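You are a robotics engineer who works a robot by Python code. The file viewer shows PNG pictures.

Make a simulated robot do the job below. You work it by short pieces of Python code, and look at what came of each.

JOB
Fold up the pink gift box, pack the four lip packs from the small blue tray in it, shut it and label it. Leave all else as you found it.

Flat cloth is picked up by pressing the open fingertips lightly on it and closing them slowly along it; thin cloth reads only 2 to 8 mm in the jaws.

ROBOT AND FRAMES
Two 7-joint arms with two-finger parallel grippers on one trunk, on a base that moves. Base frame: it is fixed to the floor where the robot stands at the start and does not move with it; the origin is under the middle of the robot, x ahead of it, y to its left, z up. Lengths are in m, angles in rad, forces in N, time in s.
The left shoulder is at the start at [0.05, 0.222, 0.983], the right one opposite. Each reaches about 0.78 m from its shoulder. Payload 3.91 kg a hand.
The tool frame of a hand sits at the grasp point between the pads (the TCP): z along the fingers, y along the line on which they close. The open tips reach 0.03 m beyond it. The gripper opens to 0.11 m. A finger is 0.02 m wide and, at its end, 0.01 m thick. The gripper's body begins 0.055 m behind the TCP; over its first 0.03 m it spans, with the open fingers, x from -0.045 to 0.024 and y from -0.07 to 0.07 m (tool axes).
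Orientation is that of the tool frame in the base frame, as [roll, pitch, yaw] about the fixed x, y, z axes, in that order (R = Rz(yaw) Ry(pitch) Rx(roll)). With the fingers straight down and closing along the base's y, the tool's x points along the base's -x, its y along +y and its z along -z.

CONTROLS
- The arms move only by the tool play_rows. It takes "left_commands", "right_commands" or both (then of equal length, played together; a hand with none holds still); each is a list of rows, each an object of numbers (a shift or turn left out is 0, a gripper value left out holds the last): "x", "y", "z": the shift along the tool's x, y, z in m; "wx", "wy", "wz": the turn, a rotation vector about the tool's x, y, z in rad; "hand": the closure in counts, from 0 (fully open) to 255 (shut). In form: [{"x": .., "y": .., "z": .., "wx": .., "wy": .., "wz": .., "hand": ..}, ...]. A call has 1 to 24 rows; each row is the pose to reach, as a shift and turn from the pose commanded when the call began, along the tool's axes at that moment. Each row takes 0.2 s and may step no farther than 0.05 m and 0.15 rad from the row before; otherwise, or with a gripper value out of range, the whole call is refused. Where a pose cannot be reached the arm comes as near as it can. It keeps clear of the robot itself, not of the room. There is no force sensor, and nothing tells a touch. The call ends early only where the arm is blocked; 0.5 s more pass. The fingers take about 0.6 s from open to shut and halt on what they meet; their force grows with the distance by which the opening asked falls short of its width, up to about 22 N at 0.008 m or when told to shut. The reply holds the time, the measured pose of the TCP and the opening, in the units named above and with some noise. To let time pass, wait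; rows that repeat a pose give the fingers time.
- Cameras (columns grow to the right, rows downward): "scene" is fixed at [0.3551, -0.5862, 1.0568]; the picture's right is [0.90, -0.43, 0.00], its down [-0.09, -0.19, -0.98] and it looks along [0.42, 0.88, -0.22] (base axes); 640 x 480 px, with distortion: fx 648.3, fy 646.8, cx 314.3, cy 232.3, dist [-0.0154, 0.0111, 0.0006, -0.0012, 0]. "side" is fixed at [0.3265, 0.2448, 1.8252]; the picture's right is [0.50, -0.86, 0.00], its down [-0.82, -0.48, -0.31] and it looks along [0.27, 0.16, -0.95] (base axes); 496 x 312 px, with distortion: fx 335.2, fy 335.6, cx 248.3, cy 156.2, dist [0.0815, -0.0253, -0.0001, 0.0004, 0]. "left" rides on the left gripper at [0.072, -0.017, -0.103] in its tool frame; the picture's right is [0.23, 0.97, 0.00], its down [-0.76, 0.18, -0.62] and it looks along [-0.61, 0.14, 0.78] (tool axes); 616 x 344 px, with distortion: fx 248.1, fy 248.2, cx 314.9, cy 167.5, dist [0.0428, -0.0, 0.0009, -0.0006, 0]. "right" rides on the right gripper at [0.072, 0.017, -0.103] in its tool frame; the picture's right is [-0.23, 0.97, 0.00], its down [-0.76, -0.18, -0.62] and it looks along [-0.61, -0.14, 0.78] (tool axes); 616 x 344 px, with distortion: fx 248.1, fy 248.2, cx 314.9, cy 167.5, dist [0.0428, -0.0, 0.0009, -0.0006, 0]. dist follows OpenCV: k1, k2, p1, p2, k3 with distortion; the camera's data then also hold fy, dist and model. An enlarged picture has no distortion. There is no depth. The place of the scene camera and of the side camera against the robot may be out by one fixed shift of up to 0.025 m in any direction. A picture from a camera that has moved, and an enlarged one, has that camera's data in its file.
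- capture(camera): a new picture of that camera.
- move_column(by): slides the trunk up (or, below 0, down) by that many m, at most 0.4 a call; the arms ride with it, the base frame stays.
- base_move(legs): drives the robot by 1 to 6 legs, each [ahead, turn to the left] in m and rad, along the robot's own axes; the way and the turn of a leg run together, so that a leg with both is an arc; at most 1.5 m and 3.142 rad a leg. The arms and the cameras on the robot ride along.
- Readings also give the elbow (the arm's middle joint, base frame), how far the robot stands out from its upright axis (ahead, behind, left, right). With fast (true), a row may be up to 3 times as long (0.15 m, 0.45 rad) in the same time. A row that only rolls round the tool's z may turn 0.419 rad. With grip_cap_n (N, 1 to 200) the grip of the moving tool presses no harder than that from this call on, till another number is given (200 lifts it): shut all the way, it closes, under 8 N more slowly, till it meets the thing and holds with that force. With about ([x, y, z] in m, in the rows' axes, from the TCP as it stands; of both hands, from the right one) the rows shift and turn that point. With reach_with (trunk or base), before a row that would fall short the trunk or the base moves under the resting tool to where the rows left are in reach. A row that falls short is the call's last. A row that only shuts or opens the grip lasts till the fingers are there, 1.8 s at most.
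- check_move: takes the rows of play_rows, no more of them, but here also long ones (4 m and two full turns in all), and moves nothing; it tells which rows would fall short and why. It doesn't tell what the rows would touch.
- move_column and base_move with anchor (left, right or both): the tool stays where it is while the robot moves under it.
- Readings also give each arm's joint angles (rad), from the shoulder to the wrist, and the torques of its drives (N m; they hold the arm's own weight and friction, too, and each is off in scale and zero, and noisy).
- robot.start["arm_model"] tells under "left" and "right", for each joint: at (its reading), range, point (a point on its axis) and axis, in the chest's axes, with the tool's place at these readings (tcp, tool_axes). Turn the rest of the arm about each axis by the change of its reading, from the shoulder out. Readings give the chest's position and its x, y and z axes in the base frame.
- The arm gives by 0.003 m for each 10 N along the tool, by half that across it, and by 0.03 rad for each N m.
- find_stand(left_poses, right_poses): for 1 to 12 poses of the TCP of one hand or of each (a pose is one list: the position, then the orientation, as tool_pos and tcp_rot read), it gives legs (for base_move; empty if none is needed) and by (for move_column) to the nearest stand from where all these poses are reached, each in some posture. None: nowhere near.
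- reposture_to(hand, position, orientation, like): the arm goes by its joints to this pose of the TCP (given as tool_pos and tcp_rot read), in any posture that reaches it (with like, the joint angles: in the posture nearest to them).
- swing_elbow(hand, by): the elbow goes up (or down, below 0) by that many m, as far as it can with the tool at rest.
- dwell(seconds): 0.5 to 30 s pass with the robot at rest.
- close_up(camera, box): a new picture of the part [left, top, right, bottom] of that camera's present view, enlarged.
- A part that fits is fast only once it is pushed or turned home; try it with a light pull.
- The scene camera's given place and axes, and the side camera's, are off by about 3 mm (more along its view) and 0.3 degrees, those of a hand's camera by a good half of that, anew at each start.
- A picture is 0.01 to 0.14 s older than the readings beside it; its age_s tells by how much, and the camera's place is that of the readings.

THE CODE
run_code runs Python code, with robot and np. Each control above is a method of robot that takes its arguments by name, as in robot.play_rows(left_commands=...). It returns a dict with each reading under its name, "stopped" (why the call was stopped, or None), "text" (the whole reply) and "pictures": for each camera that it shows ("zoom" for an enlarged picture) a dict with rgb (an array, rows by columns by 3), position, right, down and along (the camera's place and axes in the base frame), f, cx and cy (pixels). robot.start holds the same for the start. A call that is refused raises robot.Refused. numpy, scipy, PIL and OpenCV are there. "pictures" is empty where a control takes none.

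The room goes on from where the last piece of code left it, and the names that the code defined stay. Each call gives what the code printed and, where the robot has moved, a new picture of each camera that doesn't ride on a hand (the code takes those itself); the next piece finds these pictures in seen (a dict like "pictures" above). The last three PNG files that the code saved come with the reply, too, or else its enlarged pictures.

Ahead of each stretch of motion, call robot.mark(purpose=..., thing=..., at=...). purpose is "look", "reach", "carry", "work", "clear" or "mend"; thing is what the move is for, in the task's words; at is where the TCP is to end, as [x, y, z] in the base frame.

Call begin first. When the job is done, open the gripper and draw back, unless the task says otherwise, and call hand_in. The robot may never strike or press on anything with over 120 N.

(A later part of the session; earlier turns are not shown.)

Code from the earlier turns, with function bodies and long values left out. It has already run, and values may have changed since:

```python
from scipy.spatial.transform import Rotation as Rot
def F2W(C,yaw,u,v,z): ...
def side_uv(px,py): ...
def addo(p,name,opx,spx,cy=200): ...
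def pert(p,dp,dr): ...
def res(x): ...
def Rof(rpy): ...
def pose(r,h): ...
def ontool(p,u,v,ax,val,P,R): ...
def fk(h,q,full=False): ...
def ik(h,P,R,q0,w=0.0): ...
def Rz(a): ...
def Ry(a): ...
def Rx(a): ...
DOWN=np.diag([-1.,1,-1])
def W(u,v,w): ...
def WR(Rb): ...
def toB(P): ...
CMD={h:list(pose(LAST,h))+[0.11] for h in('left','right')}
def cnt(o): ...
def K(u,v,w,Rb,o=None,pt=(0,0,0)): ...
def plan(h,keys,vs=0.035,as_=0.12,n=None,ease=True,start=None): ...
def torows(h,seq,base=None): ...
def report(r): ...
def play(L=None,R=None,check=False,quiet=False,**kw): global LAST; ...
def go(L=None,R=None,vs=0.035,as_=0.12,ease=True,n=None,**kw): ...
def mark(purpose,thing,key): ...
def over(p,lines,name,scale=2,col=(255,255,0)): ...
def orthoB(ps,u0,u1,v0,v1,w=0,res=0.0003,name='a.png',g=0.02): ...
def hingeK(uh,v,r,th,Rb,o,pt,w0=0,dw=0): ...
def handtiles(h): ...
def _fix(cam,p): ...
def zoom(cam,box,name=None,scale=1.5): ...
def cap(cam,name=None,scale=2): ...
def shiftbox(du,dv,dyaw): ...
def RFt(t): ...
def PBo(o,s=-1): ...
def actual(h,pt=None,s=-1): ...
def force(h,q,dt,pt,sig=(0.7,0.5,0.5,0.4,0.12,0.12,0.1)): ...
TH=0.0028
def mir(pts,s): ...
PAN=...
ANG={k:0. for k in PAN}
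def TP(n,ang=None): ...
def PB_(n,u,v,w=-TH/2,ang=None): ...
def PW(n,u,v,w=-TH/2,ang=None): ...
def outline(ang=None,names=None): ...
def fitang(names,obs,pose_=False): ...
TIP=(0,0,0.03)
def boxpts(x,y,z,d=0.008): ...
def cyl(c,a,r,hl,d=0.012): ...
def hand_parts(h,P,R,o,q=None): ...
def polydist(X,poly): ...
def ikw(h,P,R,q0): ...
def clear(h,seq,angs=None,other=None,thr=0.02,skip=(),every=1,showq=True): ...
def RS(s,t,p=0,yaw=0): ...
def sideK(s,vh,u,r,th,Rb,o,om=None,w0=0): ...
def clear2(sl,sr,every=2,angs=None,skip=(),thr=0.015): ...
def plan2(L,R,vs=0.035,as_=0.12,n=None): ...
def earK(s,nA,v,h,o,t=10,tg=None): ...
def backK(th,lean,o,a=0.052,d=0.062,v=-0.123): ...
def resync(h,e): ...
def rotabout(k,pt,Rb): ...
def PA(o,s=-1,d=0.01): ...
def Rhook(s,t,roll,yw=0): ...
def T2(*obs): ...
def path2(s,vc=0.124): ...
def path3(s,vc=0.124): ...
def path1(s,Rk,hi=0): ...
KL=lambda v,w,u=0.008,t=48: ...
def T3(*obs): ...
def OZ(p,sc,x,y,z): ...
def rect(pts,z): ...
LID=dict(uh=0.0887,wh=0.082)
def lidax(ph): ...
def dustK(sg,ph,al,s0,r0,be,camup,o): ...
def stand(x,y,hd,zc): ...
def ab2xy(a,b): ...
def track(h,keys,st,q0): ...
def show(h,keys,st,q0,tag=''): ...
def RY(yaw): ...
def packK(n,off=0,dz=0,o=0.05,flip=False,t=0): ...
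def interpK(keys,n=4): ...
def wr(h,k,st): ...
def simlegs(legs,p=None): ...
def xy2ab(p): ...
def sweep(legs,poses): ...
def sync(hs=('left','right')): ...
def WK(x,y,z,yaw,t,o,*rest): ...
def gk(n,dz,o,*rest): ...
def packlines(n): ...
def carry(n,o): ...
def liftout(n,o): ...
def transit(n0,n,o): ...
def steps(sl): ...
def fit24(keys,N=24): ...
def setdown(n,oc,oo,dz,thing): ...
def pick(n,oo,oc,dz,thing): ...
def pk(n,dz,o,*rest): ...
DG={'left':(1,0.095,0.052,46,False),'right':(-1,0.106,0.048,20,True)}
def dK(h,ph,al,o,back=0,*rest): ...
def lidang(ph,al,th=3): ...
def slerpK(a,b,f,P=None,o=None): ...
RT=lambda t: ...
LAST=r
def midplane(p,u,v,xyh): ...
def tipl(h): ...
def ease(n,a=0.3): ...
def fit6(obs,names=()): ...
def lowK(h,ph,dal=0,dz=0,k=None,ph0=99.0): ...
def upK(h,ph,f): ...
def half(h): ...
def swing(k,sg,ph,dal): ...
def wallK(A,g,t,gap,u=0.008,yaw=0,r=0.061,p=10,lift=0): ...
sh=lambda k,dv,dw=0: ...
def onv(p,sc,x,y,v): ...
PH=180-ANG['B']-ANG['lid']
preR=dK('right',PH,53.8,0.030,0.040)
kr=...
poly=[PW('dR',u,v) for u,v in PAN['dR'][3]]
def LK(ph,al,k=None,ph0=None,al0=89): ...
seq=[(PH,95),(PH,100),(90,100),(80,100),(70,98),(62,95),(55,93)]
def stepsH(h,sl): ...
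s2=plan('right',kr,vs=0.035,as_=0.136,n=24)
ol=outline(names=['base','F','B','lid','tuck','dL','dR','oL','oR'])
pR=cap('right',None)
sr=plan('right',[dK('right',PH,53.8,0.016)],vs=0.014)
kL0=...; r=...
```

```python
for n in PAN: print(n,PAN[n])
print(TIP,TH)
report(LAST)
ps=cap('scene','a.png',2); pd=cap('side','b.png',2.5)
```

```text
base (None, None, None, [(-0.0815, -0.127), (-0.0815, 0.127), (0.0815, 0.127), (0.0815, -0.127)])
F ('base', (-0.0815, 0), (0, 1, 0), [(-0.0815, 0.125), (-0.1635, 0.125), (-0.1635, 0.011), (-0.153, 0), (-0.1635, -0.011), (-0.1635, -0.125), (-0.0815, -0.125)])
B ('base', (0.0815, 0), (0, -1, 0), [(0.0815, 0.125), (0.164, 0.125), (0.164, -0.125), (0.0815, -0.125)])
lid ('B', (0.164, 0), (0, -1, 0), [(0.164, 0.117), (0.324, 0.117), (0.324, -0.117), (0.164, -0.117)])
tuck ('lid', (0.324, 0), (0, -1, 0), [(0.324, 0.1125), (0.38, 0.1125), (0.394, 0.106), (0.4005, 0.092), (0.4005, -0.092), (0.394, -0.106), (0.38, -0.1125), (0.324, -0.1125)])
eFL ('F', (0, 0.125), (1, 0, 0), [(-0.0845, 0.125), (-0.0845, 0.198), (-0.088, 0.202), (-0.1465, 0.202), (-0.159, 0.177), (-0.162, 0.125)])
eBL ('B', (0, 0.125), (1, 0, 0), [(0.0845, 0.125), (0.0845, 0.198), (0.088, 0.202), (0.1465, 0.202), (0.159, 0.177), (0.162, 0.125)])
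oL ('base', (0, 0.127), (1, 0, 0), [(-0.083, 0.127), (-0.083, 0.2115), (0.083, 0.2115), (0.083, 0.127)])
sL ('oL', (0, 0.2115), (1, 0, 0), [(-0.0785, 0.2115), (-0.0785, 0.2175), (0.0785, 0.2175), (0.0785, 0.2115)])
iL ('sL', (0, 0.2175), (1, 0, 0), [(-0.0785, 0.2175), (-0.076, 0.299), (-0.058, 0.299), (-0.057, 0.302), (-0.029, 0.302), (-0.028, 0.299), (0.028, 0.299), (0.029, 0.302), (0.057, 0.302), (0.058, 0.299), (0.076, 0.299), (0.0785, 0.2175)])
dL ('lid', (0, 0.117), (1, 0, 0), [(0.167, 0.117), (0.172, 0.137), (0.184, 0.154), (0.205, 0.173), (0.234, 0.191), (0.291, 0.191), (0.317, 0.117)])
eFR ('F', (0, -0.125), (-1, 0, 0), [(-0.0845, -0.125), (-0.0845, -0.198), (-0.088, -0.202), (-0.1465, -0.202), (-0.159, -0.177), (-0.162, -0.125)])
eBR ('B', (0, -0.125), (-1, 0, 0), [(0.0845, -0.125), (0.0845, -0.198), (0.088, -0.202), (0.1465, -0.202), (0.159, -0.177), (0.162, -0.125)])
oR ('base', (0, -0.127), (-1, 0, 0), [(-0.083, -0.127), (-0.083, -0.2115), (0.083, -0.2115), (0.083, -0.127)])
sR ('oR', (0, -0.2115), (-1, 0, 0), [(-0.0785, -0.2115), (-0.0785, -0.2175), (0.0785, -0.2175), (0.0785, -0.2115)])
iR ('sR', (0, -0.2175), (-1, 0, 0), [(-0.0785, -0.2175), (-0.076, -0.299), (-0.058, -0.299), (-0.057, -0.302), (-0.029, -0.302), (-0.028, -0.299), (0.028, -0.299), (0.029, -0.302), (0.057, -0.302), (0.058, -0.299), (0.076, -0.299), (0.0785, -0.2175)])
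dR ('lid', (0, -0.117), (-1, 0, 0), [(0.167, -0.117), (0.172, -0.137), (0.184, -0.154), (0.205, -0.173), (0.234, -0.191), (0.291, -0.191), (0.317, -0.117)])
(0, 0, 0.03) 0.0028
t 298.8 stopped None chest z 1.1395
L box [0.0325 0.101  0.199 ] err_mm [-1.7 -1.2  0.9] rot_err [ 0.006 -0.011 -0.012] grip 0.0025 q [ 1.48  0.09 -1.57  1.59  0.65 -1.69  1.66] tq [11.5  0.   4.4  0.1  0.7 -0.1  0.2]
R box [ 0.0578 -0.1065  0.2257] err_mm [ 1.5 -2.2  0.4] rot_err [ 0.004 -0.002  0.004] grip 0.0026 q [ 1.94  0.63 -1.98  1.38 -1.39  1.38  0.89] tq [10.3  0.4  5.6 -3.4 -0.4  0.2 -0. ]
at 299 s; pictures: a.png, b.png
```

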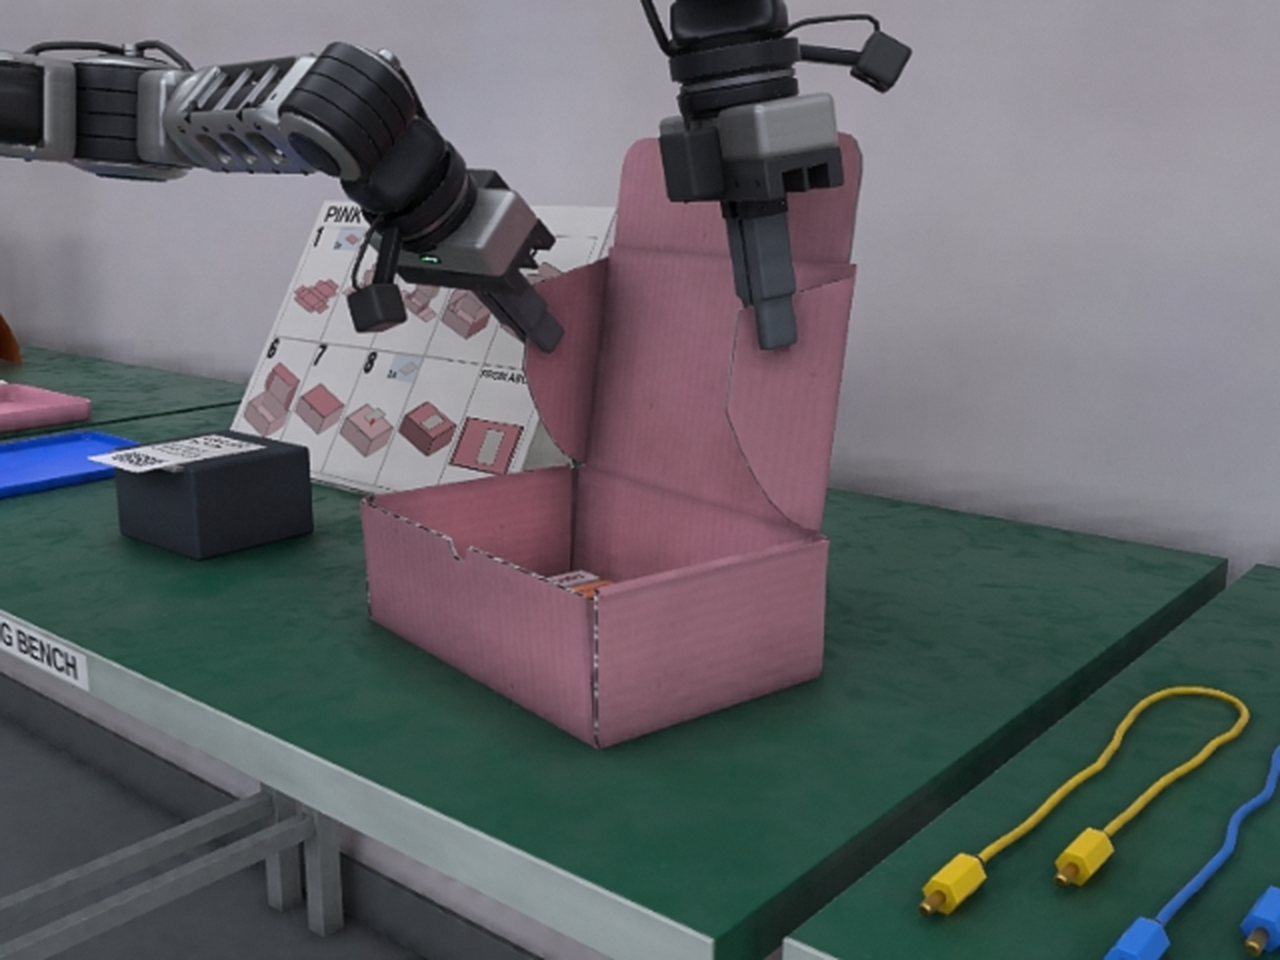

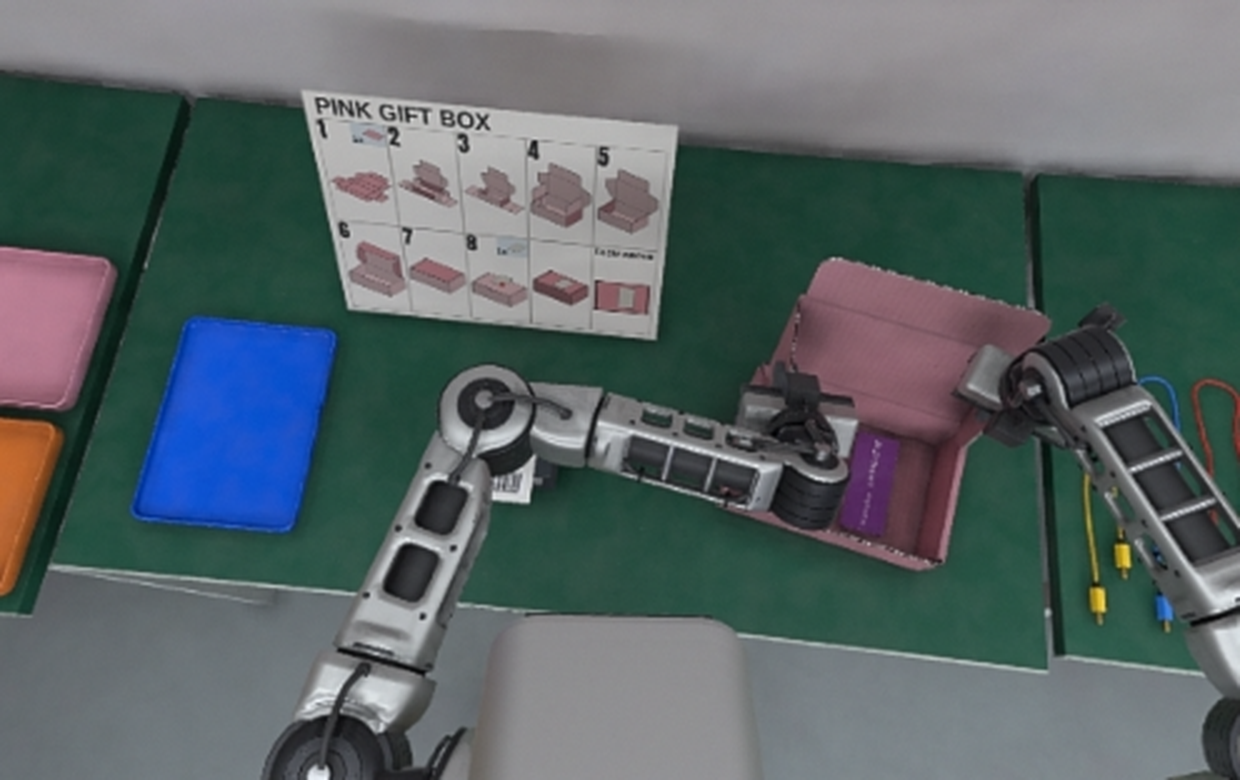

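```python
z1=zoom('scene',[170,210,430,390],'z1.png',2)
print(z1['rgb'].shape)
over(z1,outline(names=['base','F','B','oL','oR','lid','dL','dR']),'z1o.png',2)
z2=zoom('side',[280,90,440,240],'z2.png',2)
print(z2['rgb'].shape)
```

```text
(480, 640, 3)
(312, 496, 3)
at 299 s; pictures: z1.png, z1o.png, z2.png
```

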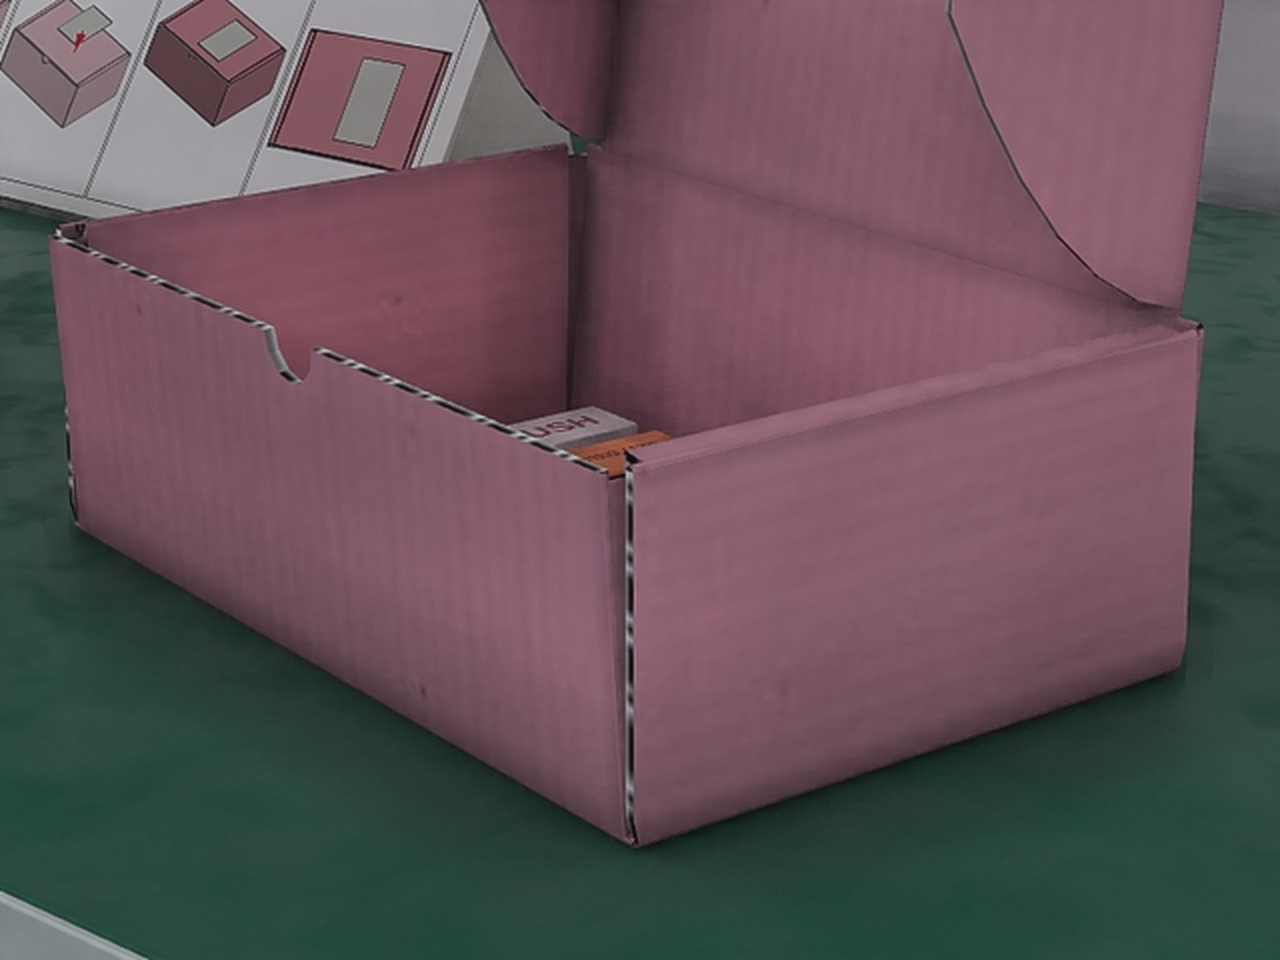

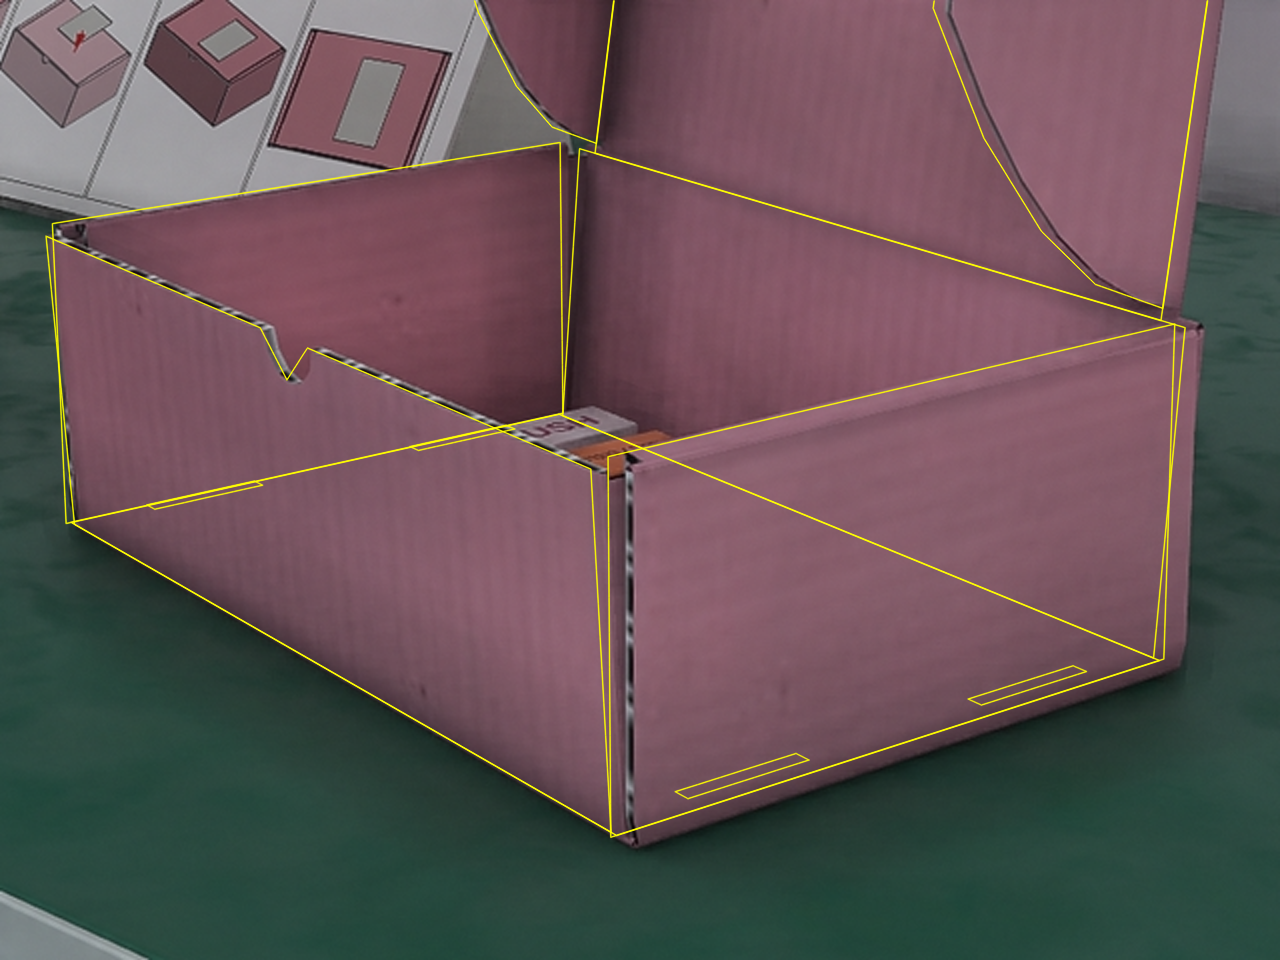

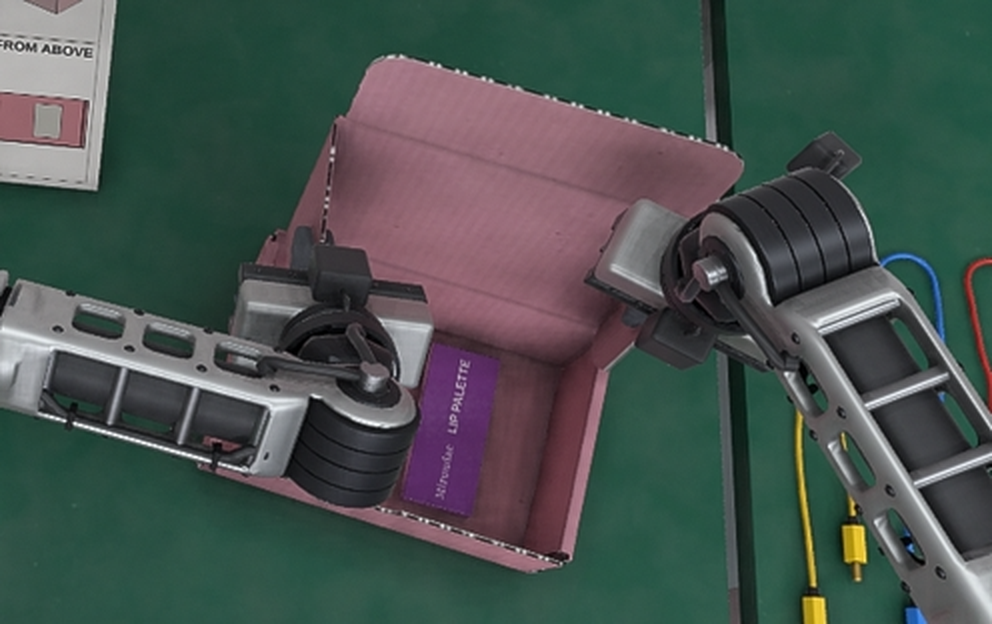

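```python
obs=[(z1,2,630,455,'oR',-0.083,-0.2115),(z1,2,632,843,'oR',-0.083,-0.127),(z1,2,1198,326,'oR',0.083,-0.2115),(z1,2,1180,662,'oR',0.083,-0.127),
(z1,2,55,237,'F',-0.1635,0.125),(z1,2,606,471,'F',-0.1635,-0.125),(z1,2,297,381,'F',-0.153,0),(z1,2,76,524,'oL',-0.083,0.127),(z1,2,590,149,'B',0.164,0.125),
(z2,2,563,566,'oR',-0.083,-0.2115),(z2,2,341,119,'lid',0.324,0.117),(z2,2,199,463,'oL',-0.083,0.2115)]
x,a=fit6(obs,('lid',))
x,a=fit6(obs[:9],('F',))
```

```text
du dv dw mm [ 0.1 -3.   0. ] rot uvw deg [-0.02 -0.57  0.46] {'lid': np.float64(-4.2)} res mm [-2.8  2.2 -1.9  0.4 -4.1 -1.1 -1.7 -1.3 -2.3  1.4 -1.1  1.4 -1.2  1.4 -1.9  1.6 -2.9 -0.4  5.6 -3.5 -1.9 -0.5 10.9 -9.5]
du dv dw mm [ 0.5 -6.   0.9] rot uvw deg [0.02 0.23 0.17] {'F': np.float64(85.9)} res mm [-0.   0.5 -0.3 -0.7 -0.7 -0.1  0.7  0.2 -0.6 -0.2  0.3  0.1  0.3 -0.   0.   0.1  0.3  0.1]
at 299 s; pictures: none, as the robot has not moved
```

```python
shiftbox(0.0003,-0.003,0.3)
kL1=tuple(CMD['left']); kR1=tuple(CMD['right']); PH1=99.1
def LK1(ph,dal=0): return rotabout(swing(kL1,1,PH1,dal),(LID['uh'],0,LID['wh']),Ry(ph-PH1))
def RK1(ph,dal=0): return rotabout(swing(kR1,-1,PH1,dal),(LID['uh'],0,LID['wh']),Ry(ph-PH1))
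phs=PH1+(76-PH1)*ease(8)
sl=[LK1(p) for p in phs]; sr=[RK1(p) for p in phs]
print(stepsH('left',sl),stepsH('right',sr), toB(sl[-1][0]),toB(sr[-1][0]))
r=play(sl,sr,check=True)
if 'short' not in r['text'] or 'no row' in r['text'].lower() or True:
    print(r['text'])
```

```text
(np.float64(0.008), 0.064) (np.float64(0.009), 0.064) [-0.0072  0.105   0.1675] [ 0.0015 -0.1016  0.2007]
check 8 rows: every row is in reach
every row is in reach
at 299 s; pictures: scene, side
```

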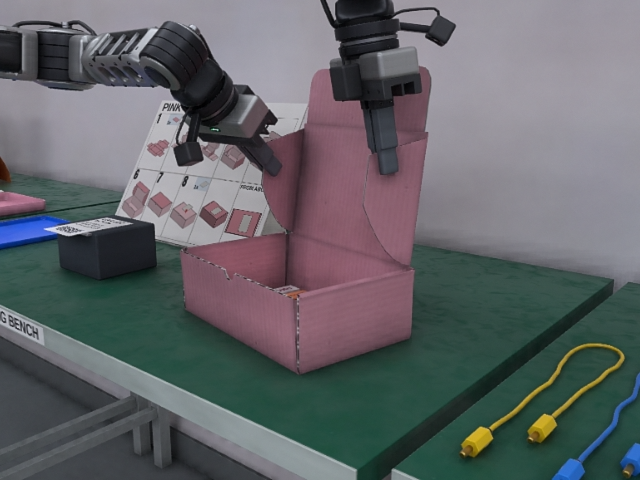

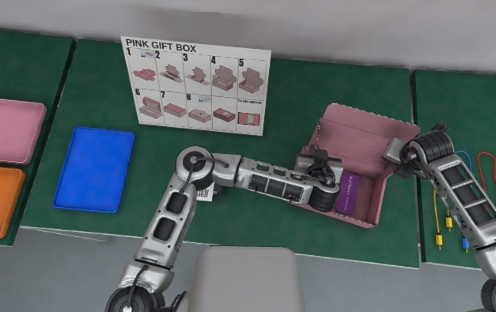

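```python
mark('work','lid of the pink gift box',sr[-1])
r=play(sl,sr)
z1=zoom('scene',[170,150,430,390],'z1.png',2)
z2=zoom('side',[280,110,440,240],'z2.png',2)
pl=cap('left','pl.png',2)
```

```text
t 300.8 stopped None chest z 1.14
L box [-0.0102  0.1044  0.1667] err_mm [-2.9 -0.5 -0.8] rot_err [ 0.006 -0.002 -0.014] grip 0.0025 q [ 1.4   0.05 -1.84  1.78  0.22 -1.84  1.99] tq [11.7 -0.9  5.2  0.3 -0.4 -0.4  0.3]
R box [ 0.0021 -0.103   0.201 ] err_mm [ 0.6 -1.4  0.3] rot_err [0.001 0.    0.   ] grip 0.0026 q [ 2.02  0.91 -2.11  2.   -1.94  1.1   1.42] tq [ 7.5 -1.2  5.5 -2.2 -0.4 -0.1 -0. ]
at 301 s; pictures: scene, side, z1.png, z2.png, pl.png
```

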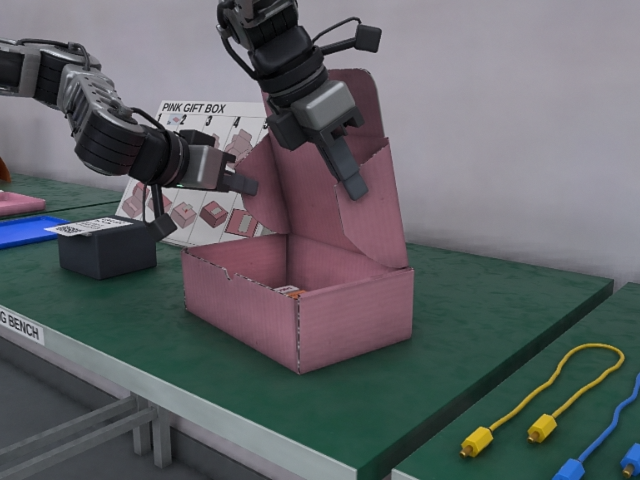

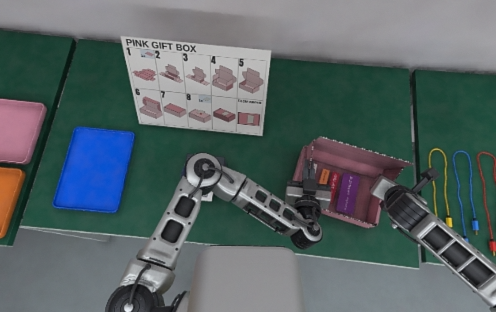

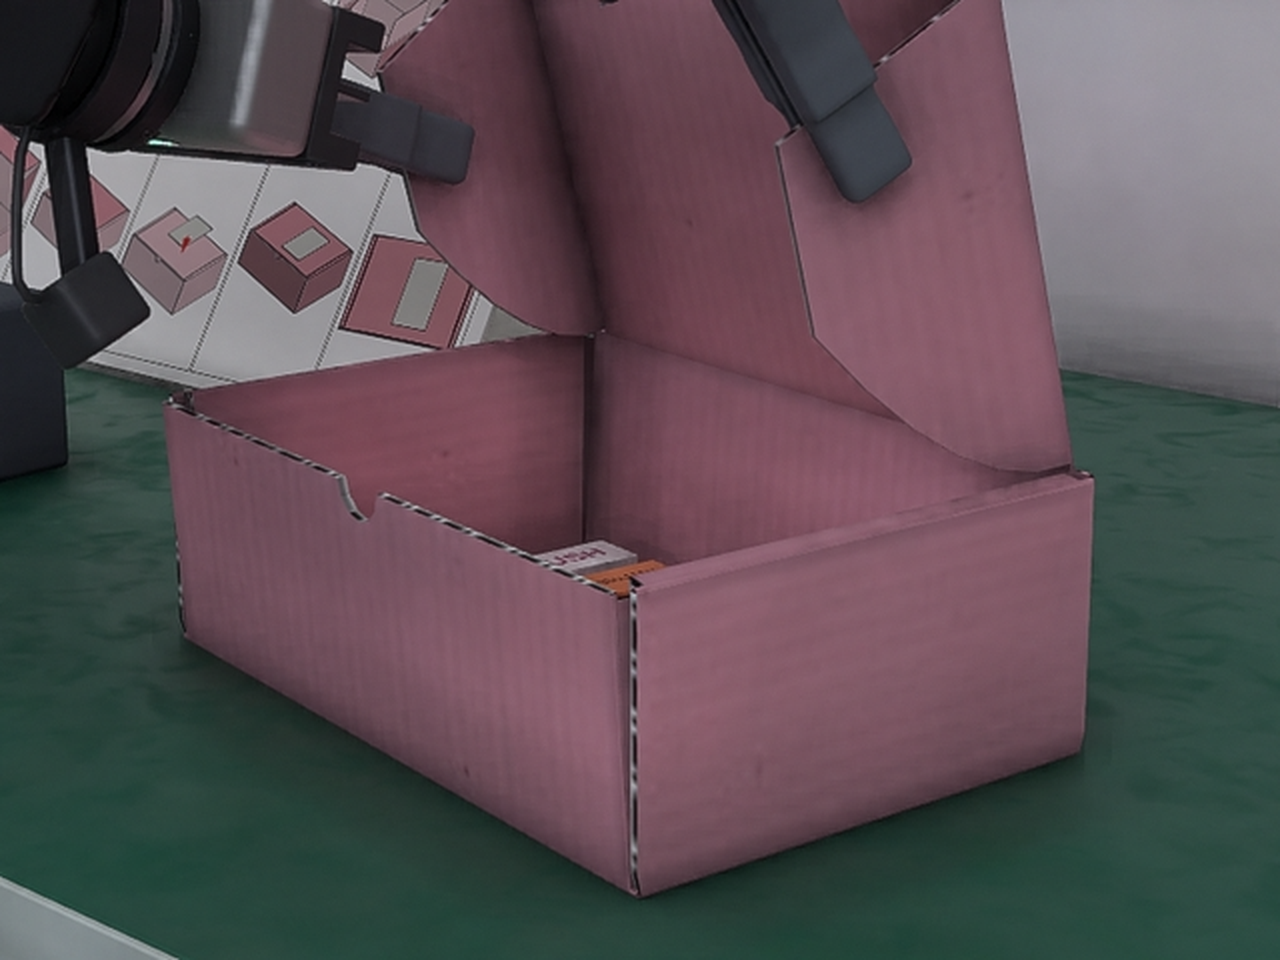

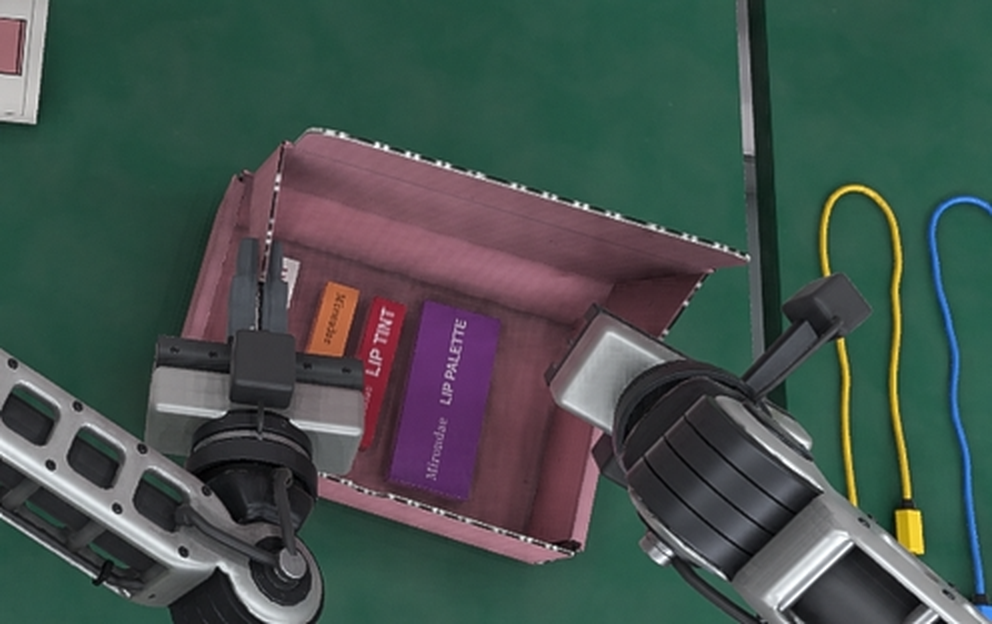

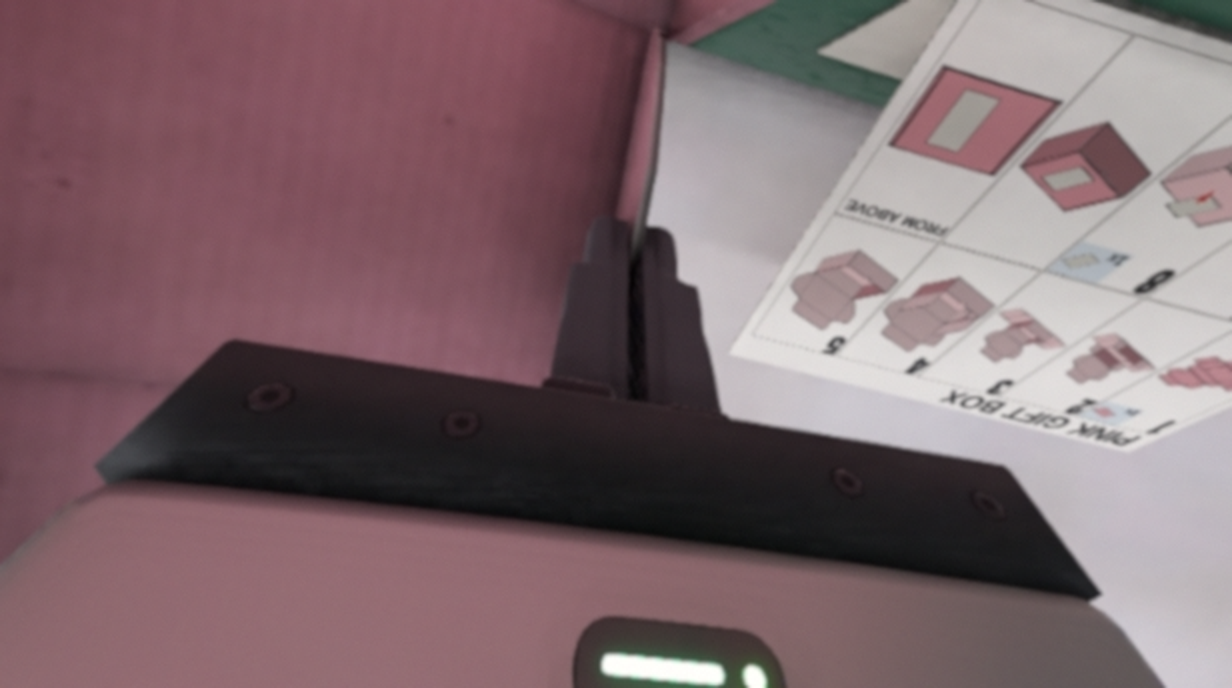

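```python
phs=76+(55-76)*ease(8)
dalL=np.interp(phs,[55,68,76],[-5,0,0]); dalR=np.interp(phs,[55,68,76],[-7,0,0])
sl=[LK1(p,d) for p,d in zip(phs,dalL)]; sr=[RK1(p,d) for p,d in zip(phs,dalR)]
print(stepsH('left',sl),stepsH('right',sr), toB(sl[-1][0]),toB(sr[-1][0]))
angs=[lidang(p,98) for p in phs]
clear2(sl,sr,every=2,angs=angs,skip=('dL','dR'))
r=robot.check_move(left_commands=torows('left',sl)[0],right_commands=torows('right',sr)[0]); print(r['text'])
am=robot.start['arm_model']['right']
print([j['range'] for j in am['joints']] if 'joints' in am else am)
```

```text
(np.float64(0.008), 0.062) (np.float64(0.009), 0.066) [-0.0326  0.1113  0.1269] [-0.0369 -0.1085  0.1606]
0 [ 1.77 -1.86  2.02] [2.05 1.1  1.47] 
2 [ 1.75 -1.9   2.08] [2.15 1.09 1.6 ] 
4 [ 1.75 -1.94  2.14] [2.25 1.08 1.69] 
6 [ 1.72 -1.96  2.18] [2.3  1.08 1.75] 
7 [ 1.71 -1.97  2.2 ] [2.32 1.08 1.77] 
every row is in reach
{'at': [1.83172, 0.29758, -1.20026, 1.55073, -1.30446, 2.00992, -1.78146], 'range': [[-1.15192, 2.96706], [-0.40143, 2.56563], [-2.56563, 2.56563], [0.03491, 2.51327], [-2.86234, 2.86234], [-2.00713, 2.00713], [-3.00197, 3.00197]], 'point': [[0.05, -0.1578, 0.0], [0.05, -0.2222, 0.0], [0.1325, -0.2484, 0.022], [0.3283, -0.2917, 0.0818], [0.3641, -0.2163, 0.1258], [0.4012, -0.043, 0.209], [0.4012, -0.043, 0.154]], 'axis': [[0.0, -1.0, 0.0], [0.258, 0.0, -0.9662], [0.9237, -0.2932, 0.2466], [-0.343, -0.3462, 0.8732], [0.1891, 0.8851, 0.4252], [-0.9779, 0.2089, 0.0], [0.0, 0.0, -1.0]], 'slides': [False, False, False, False, False, False, False], 'tcp': [0.4012, -0.043, 0.019], 'tool_axes': [[-1.0, -0.0001, 0.0], [-0.0001, 1.0, 0.0], [0.0, 0.0, -1.0]]}
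at 301 s; pictures: scene, side
```

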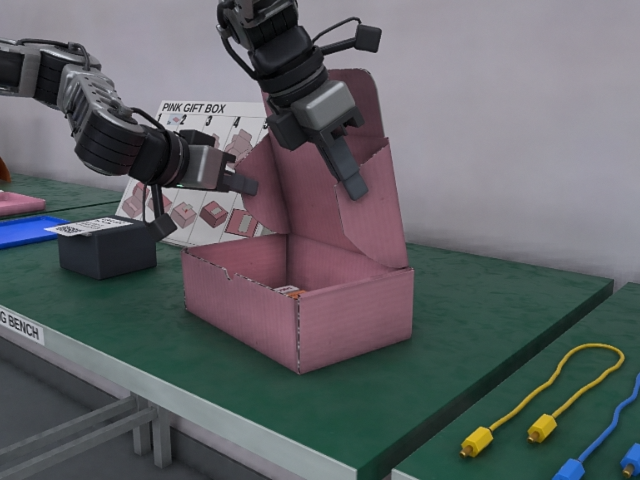

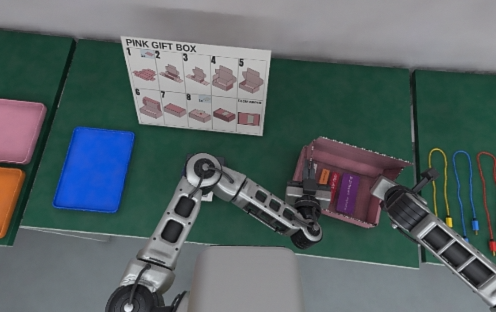

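```python
mark('work','lid of the pink gift box',sr[-1])
r=play(sl,sr)
z1=zoom('scene',[130,150,430,390],'z1.png',2)
z2=zoom('side',[280,110,440,240],'z2.png',2)
pl=cap('left','pl.png',2)
```

```text
t 302.9 stopped None chest z 1.1392
L box [-0.0347  0.1118  0.125 ] err_mm [-2.1  0.5 -1.9] rot_err [ 0.01   0.003 -0.013] grip 0.0025 q [ 1.32 -0.02 -2.17  1.73 -0.16 -1.97  2.2 ] tq [11.7 -0.4  4.6  0.2 -0.8 -0.6  0.3]
R box [-0.0367 -0.1114  0.1623] err_mm [ 0.2 -2.9  1.7] rot_err [-0.002 -0.002  0.005] grip 0.0025 q [ 1.79  1.13 -2.16  2.32 -2.78  1.08  1.73] tq [ 5.   1.2  4.5 -0.8 -0.6  0.5  0.1]
at 303 s; pictures: scene, side, z1.png, z2.png, pl.png
```

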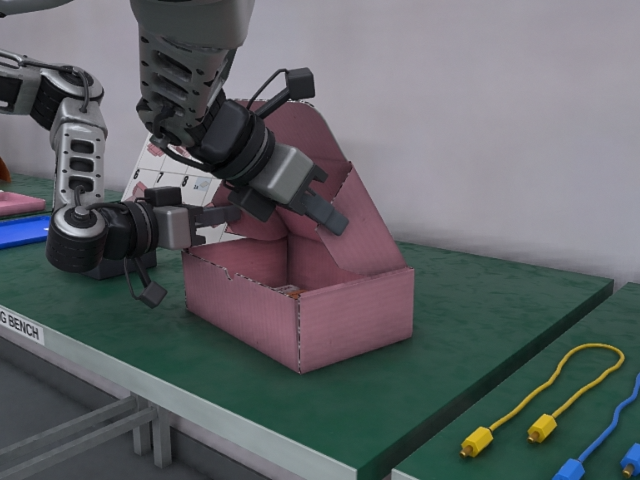

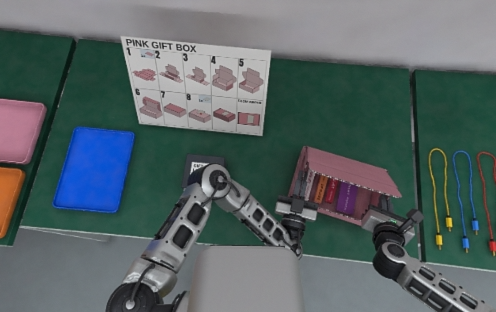

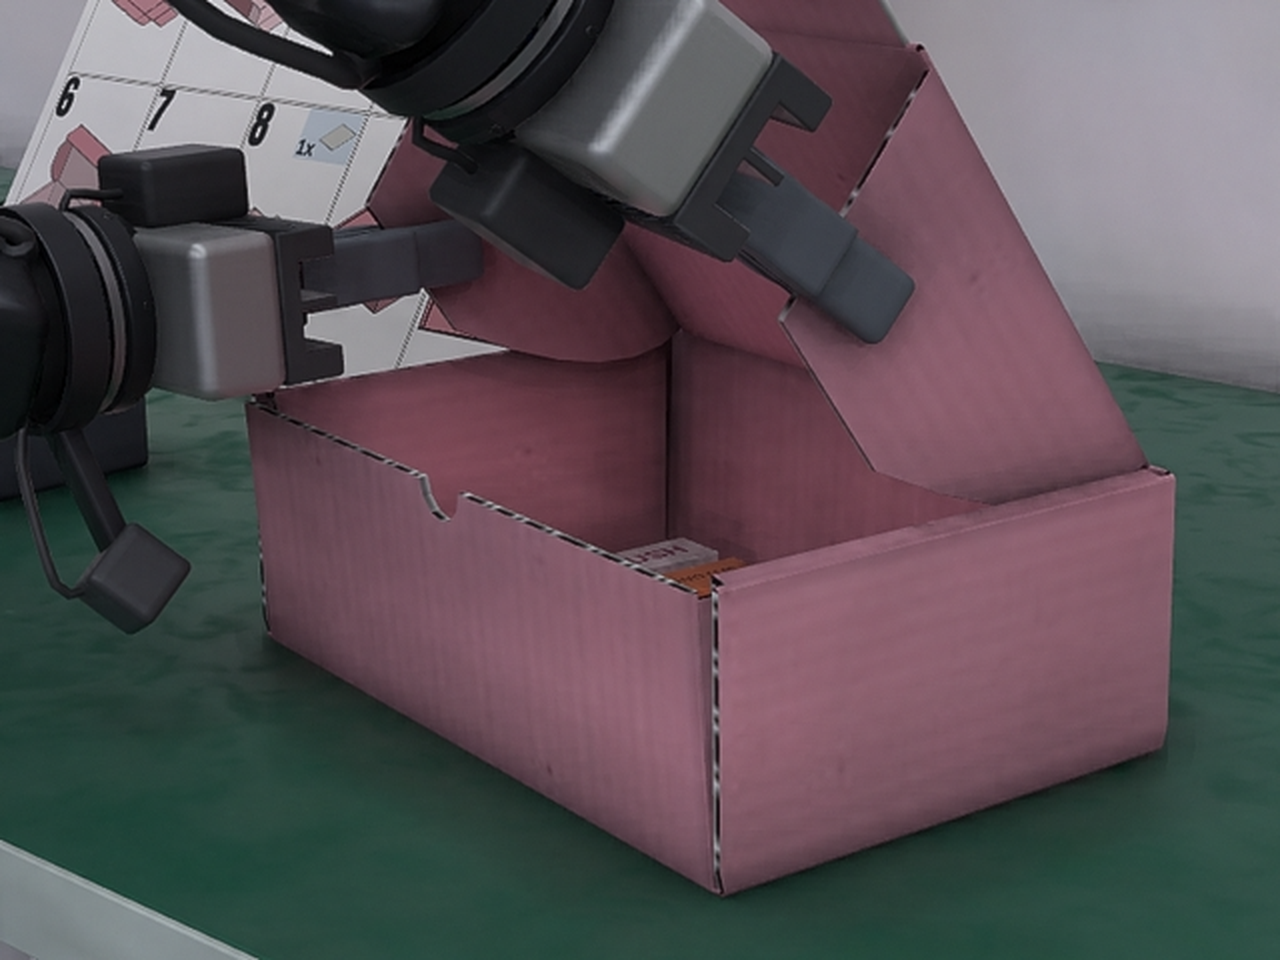

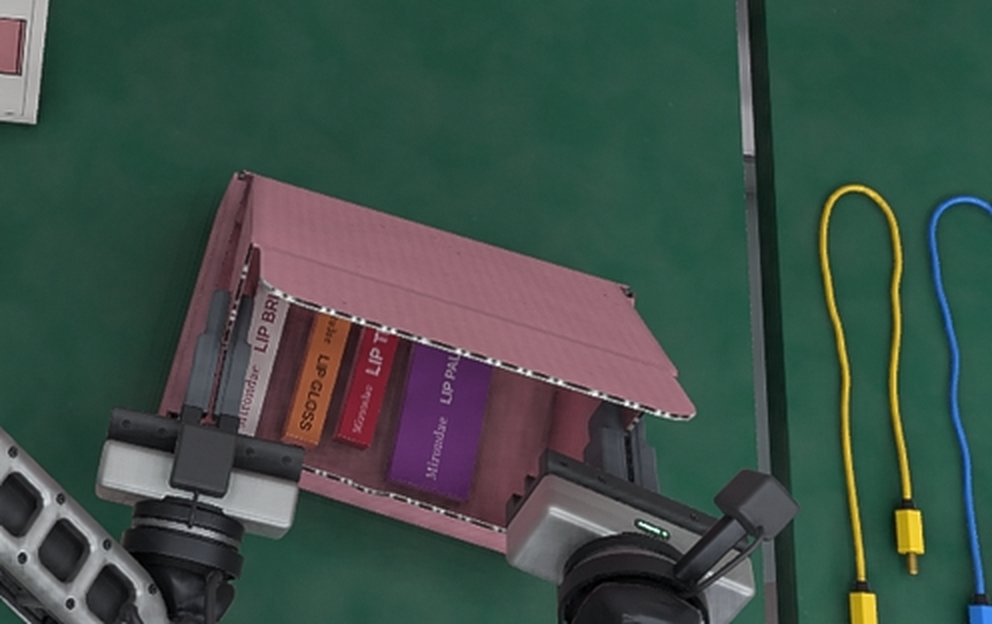

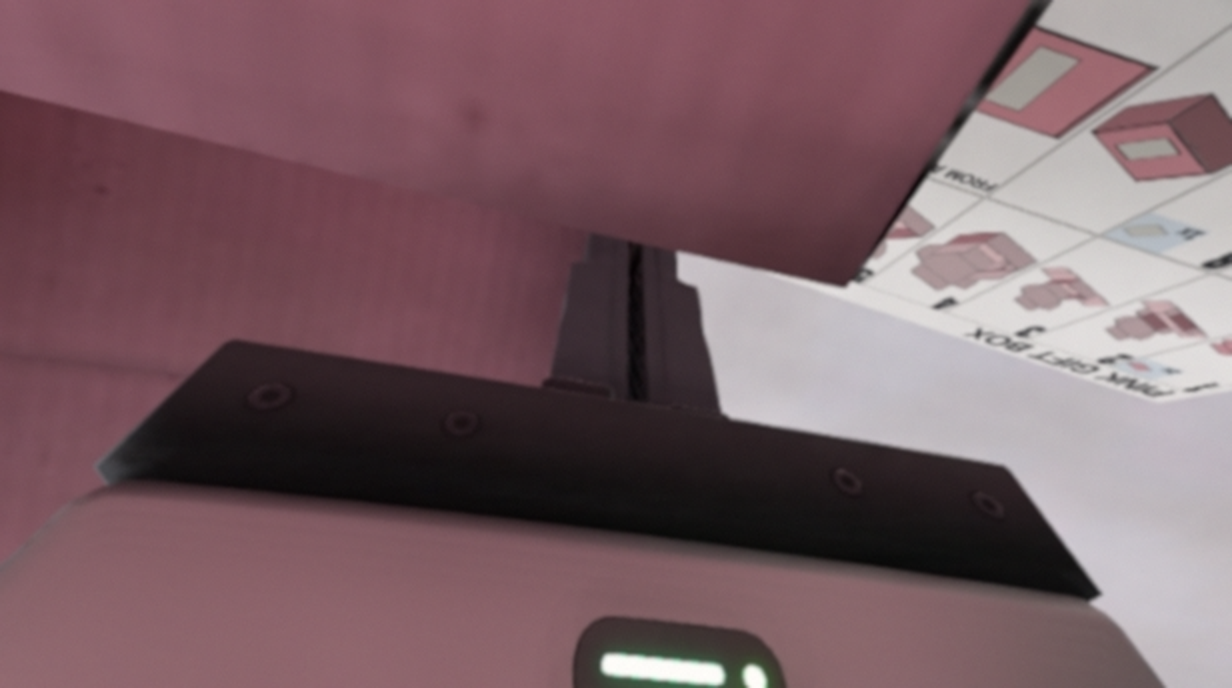

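```python
ANG.update(lidang(55,96,3))
z1=zoom('scene',[130,70,430,390],'z1.png',2)
over(z1,outline(names=['F','B','oL','oR','lid','dL','dR','tuck']),'z1o.png',2)
over(z2,outline(names=['F','B','oL','oR','lid','dL','dR','tuck']),'z2o.png',2)
```

```text
at 303 s; pictures: z1.png, z1o.png, z2o.png
```

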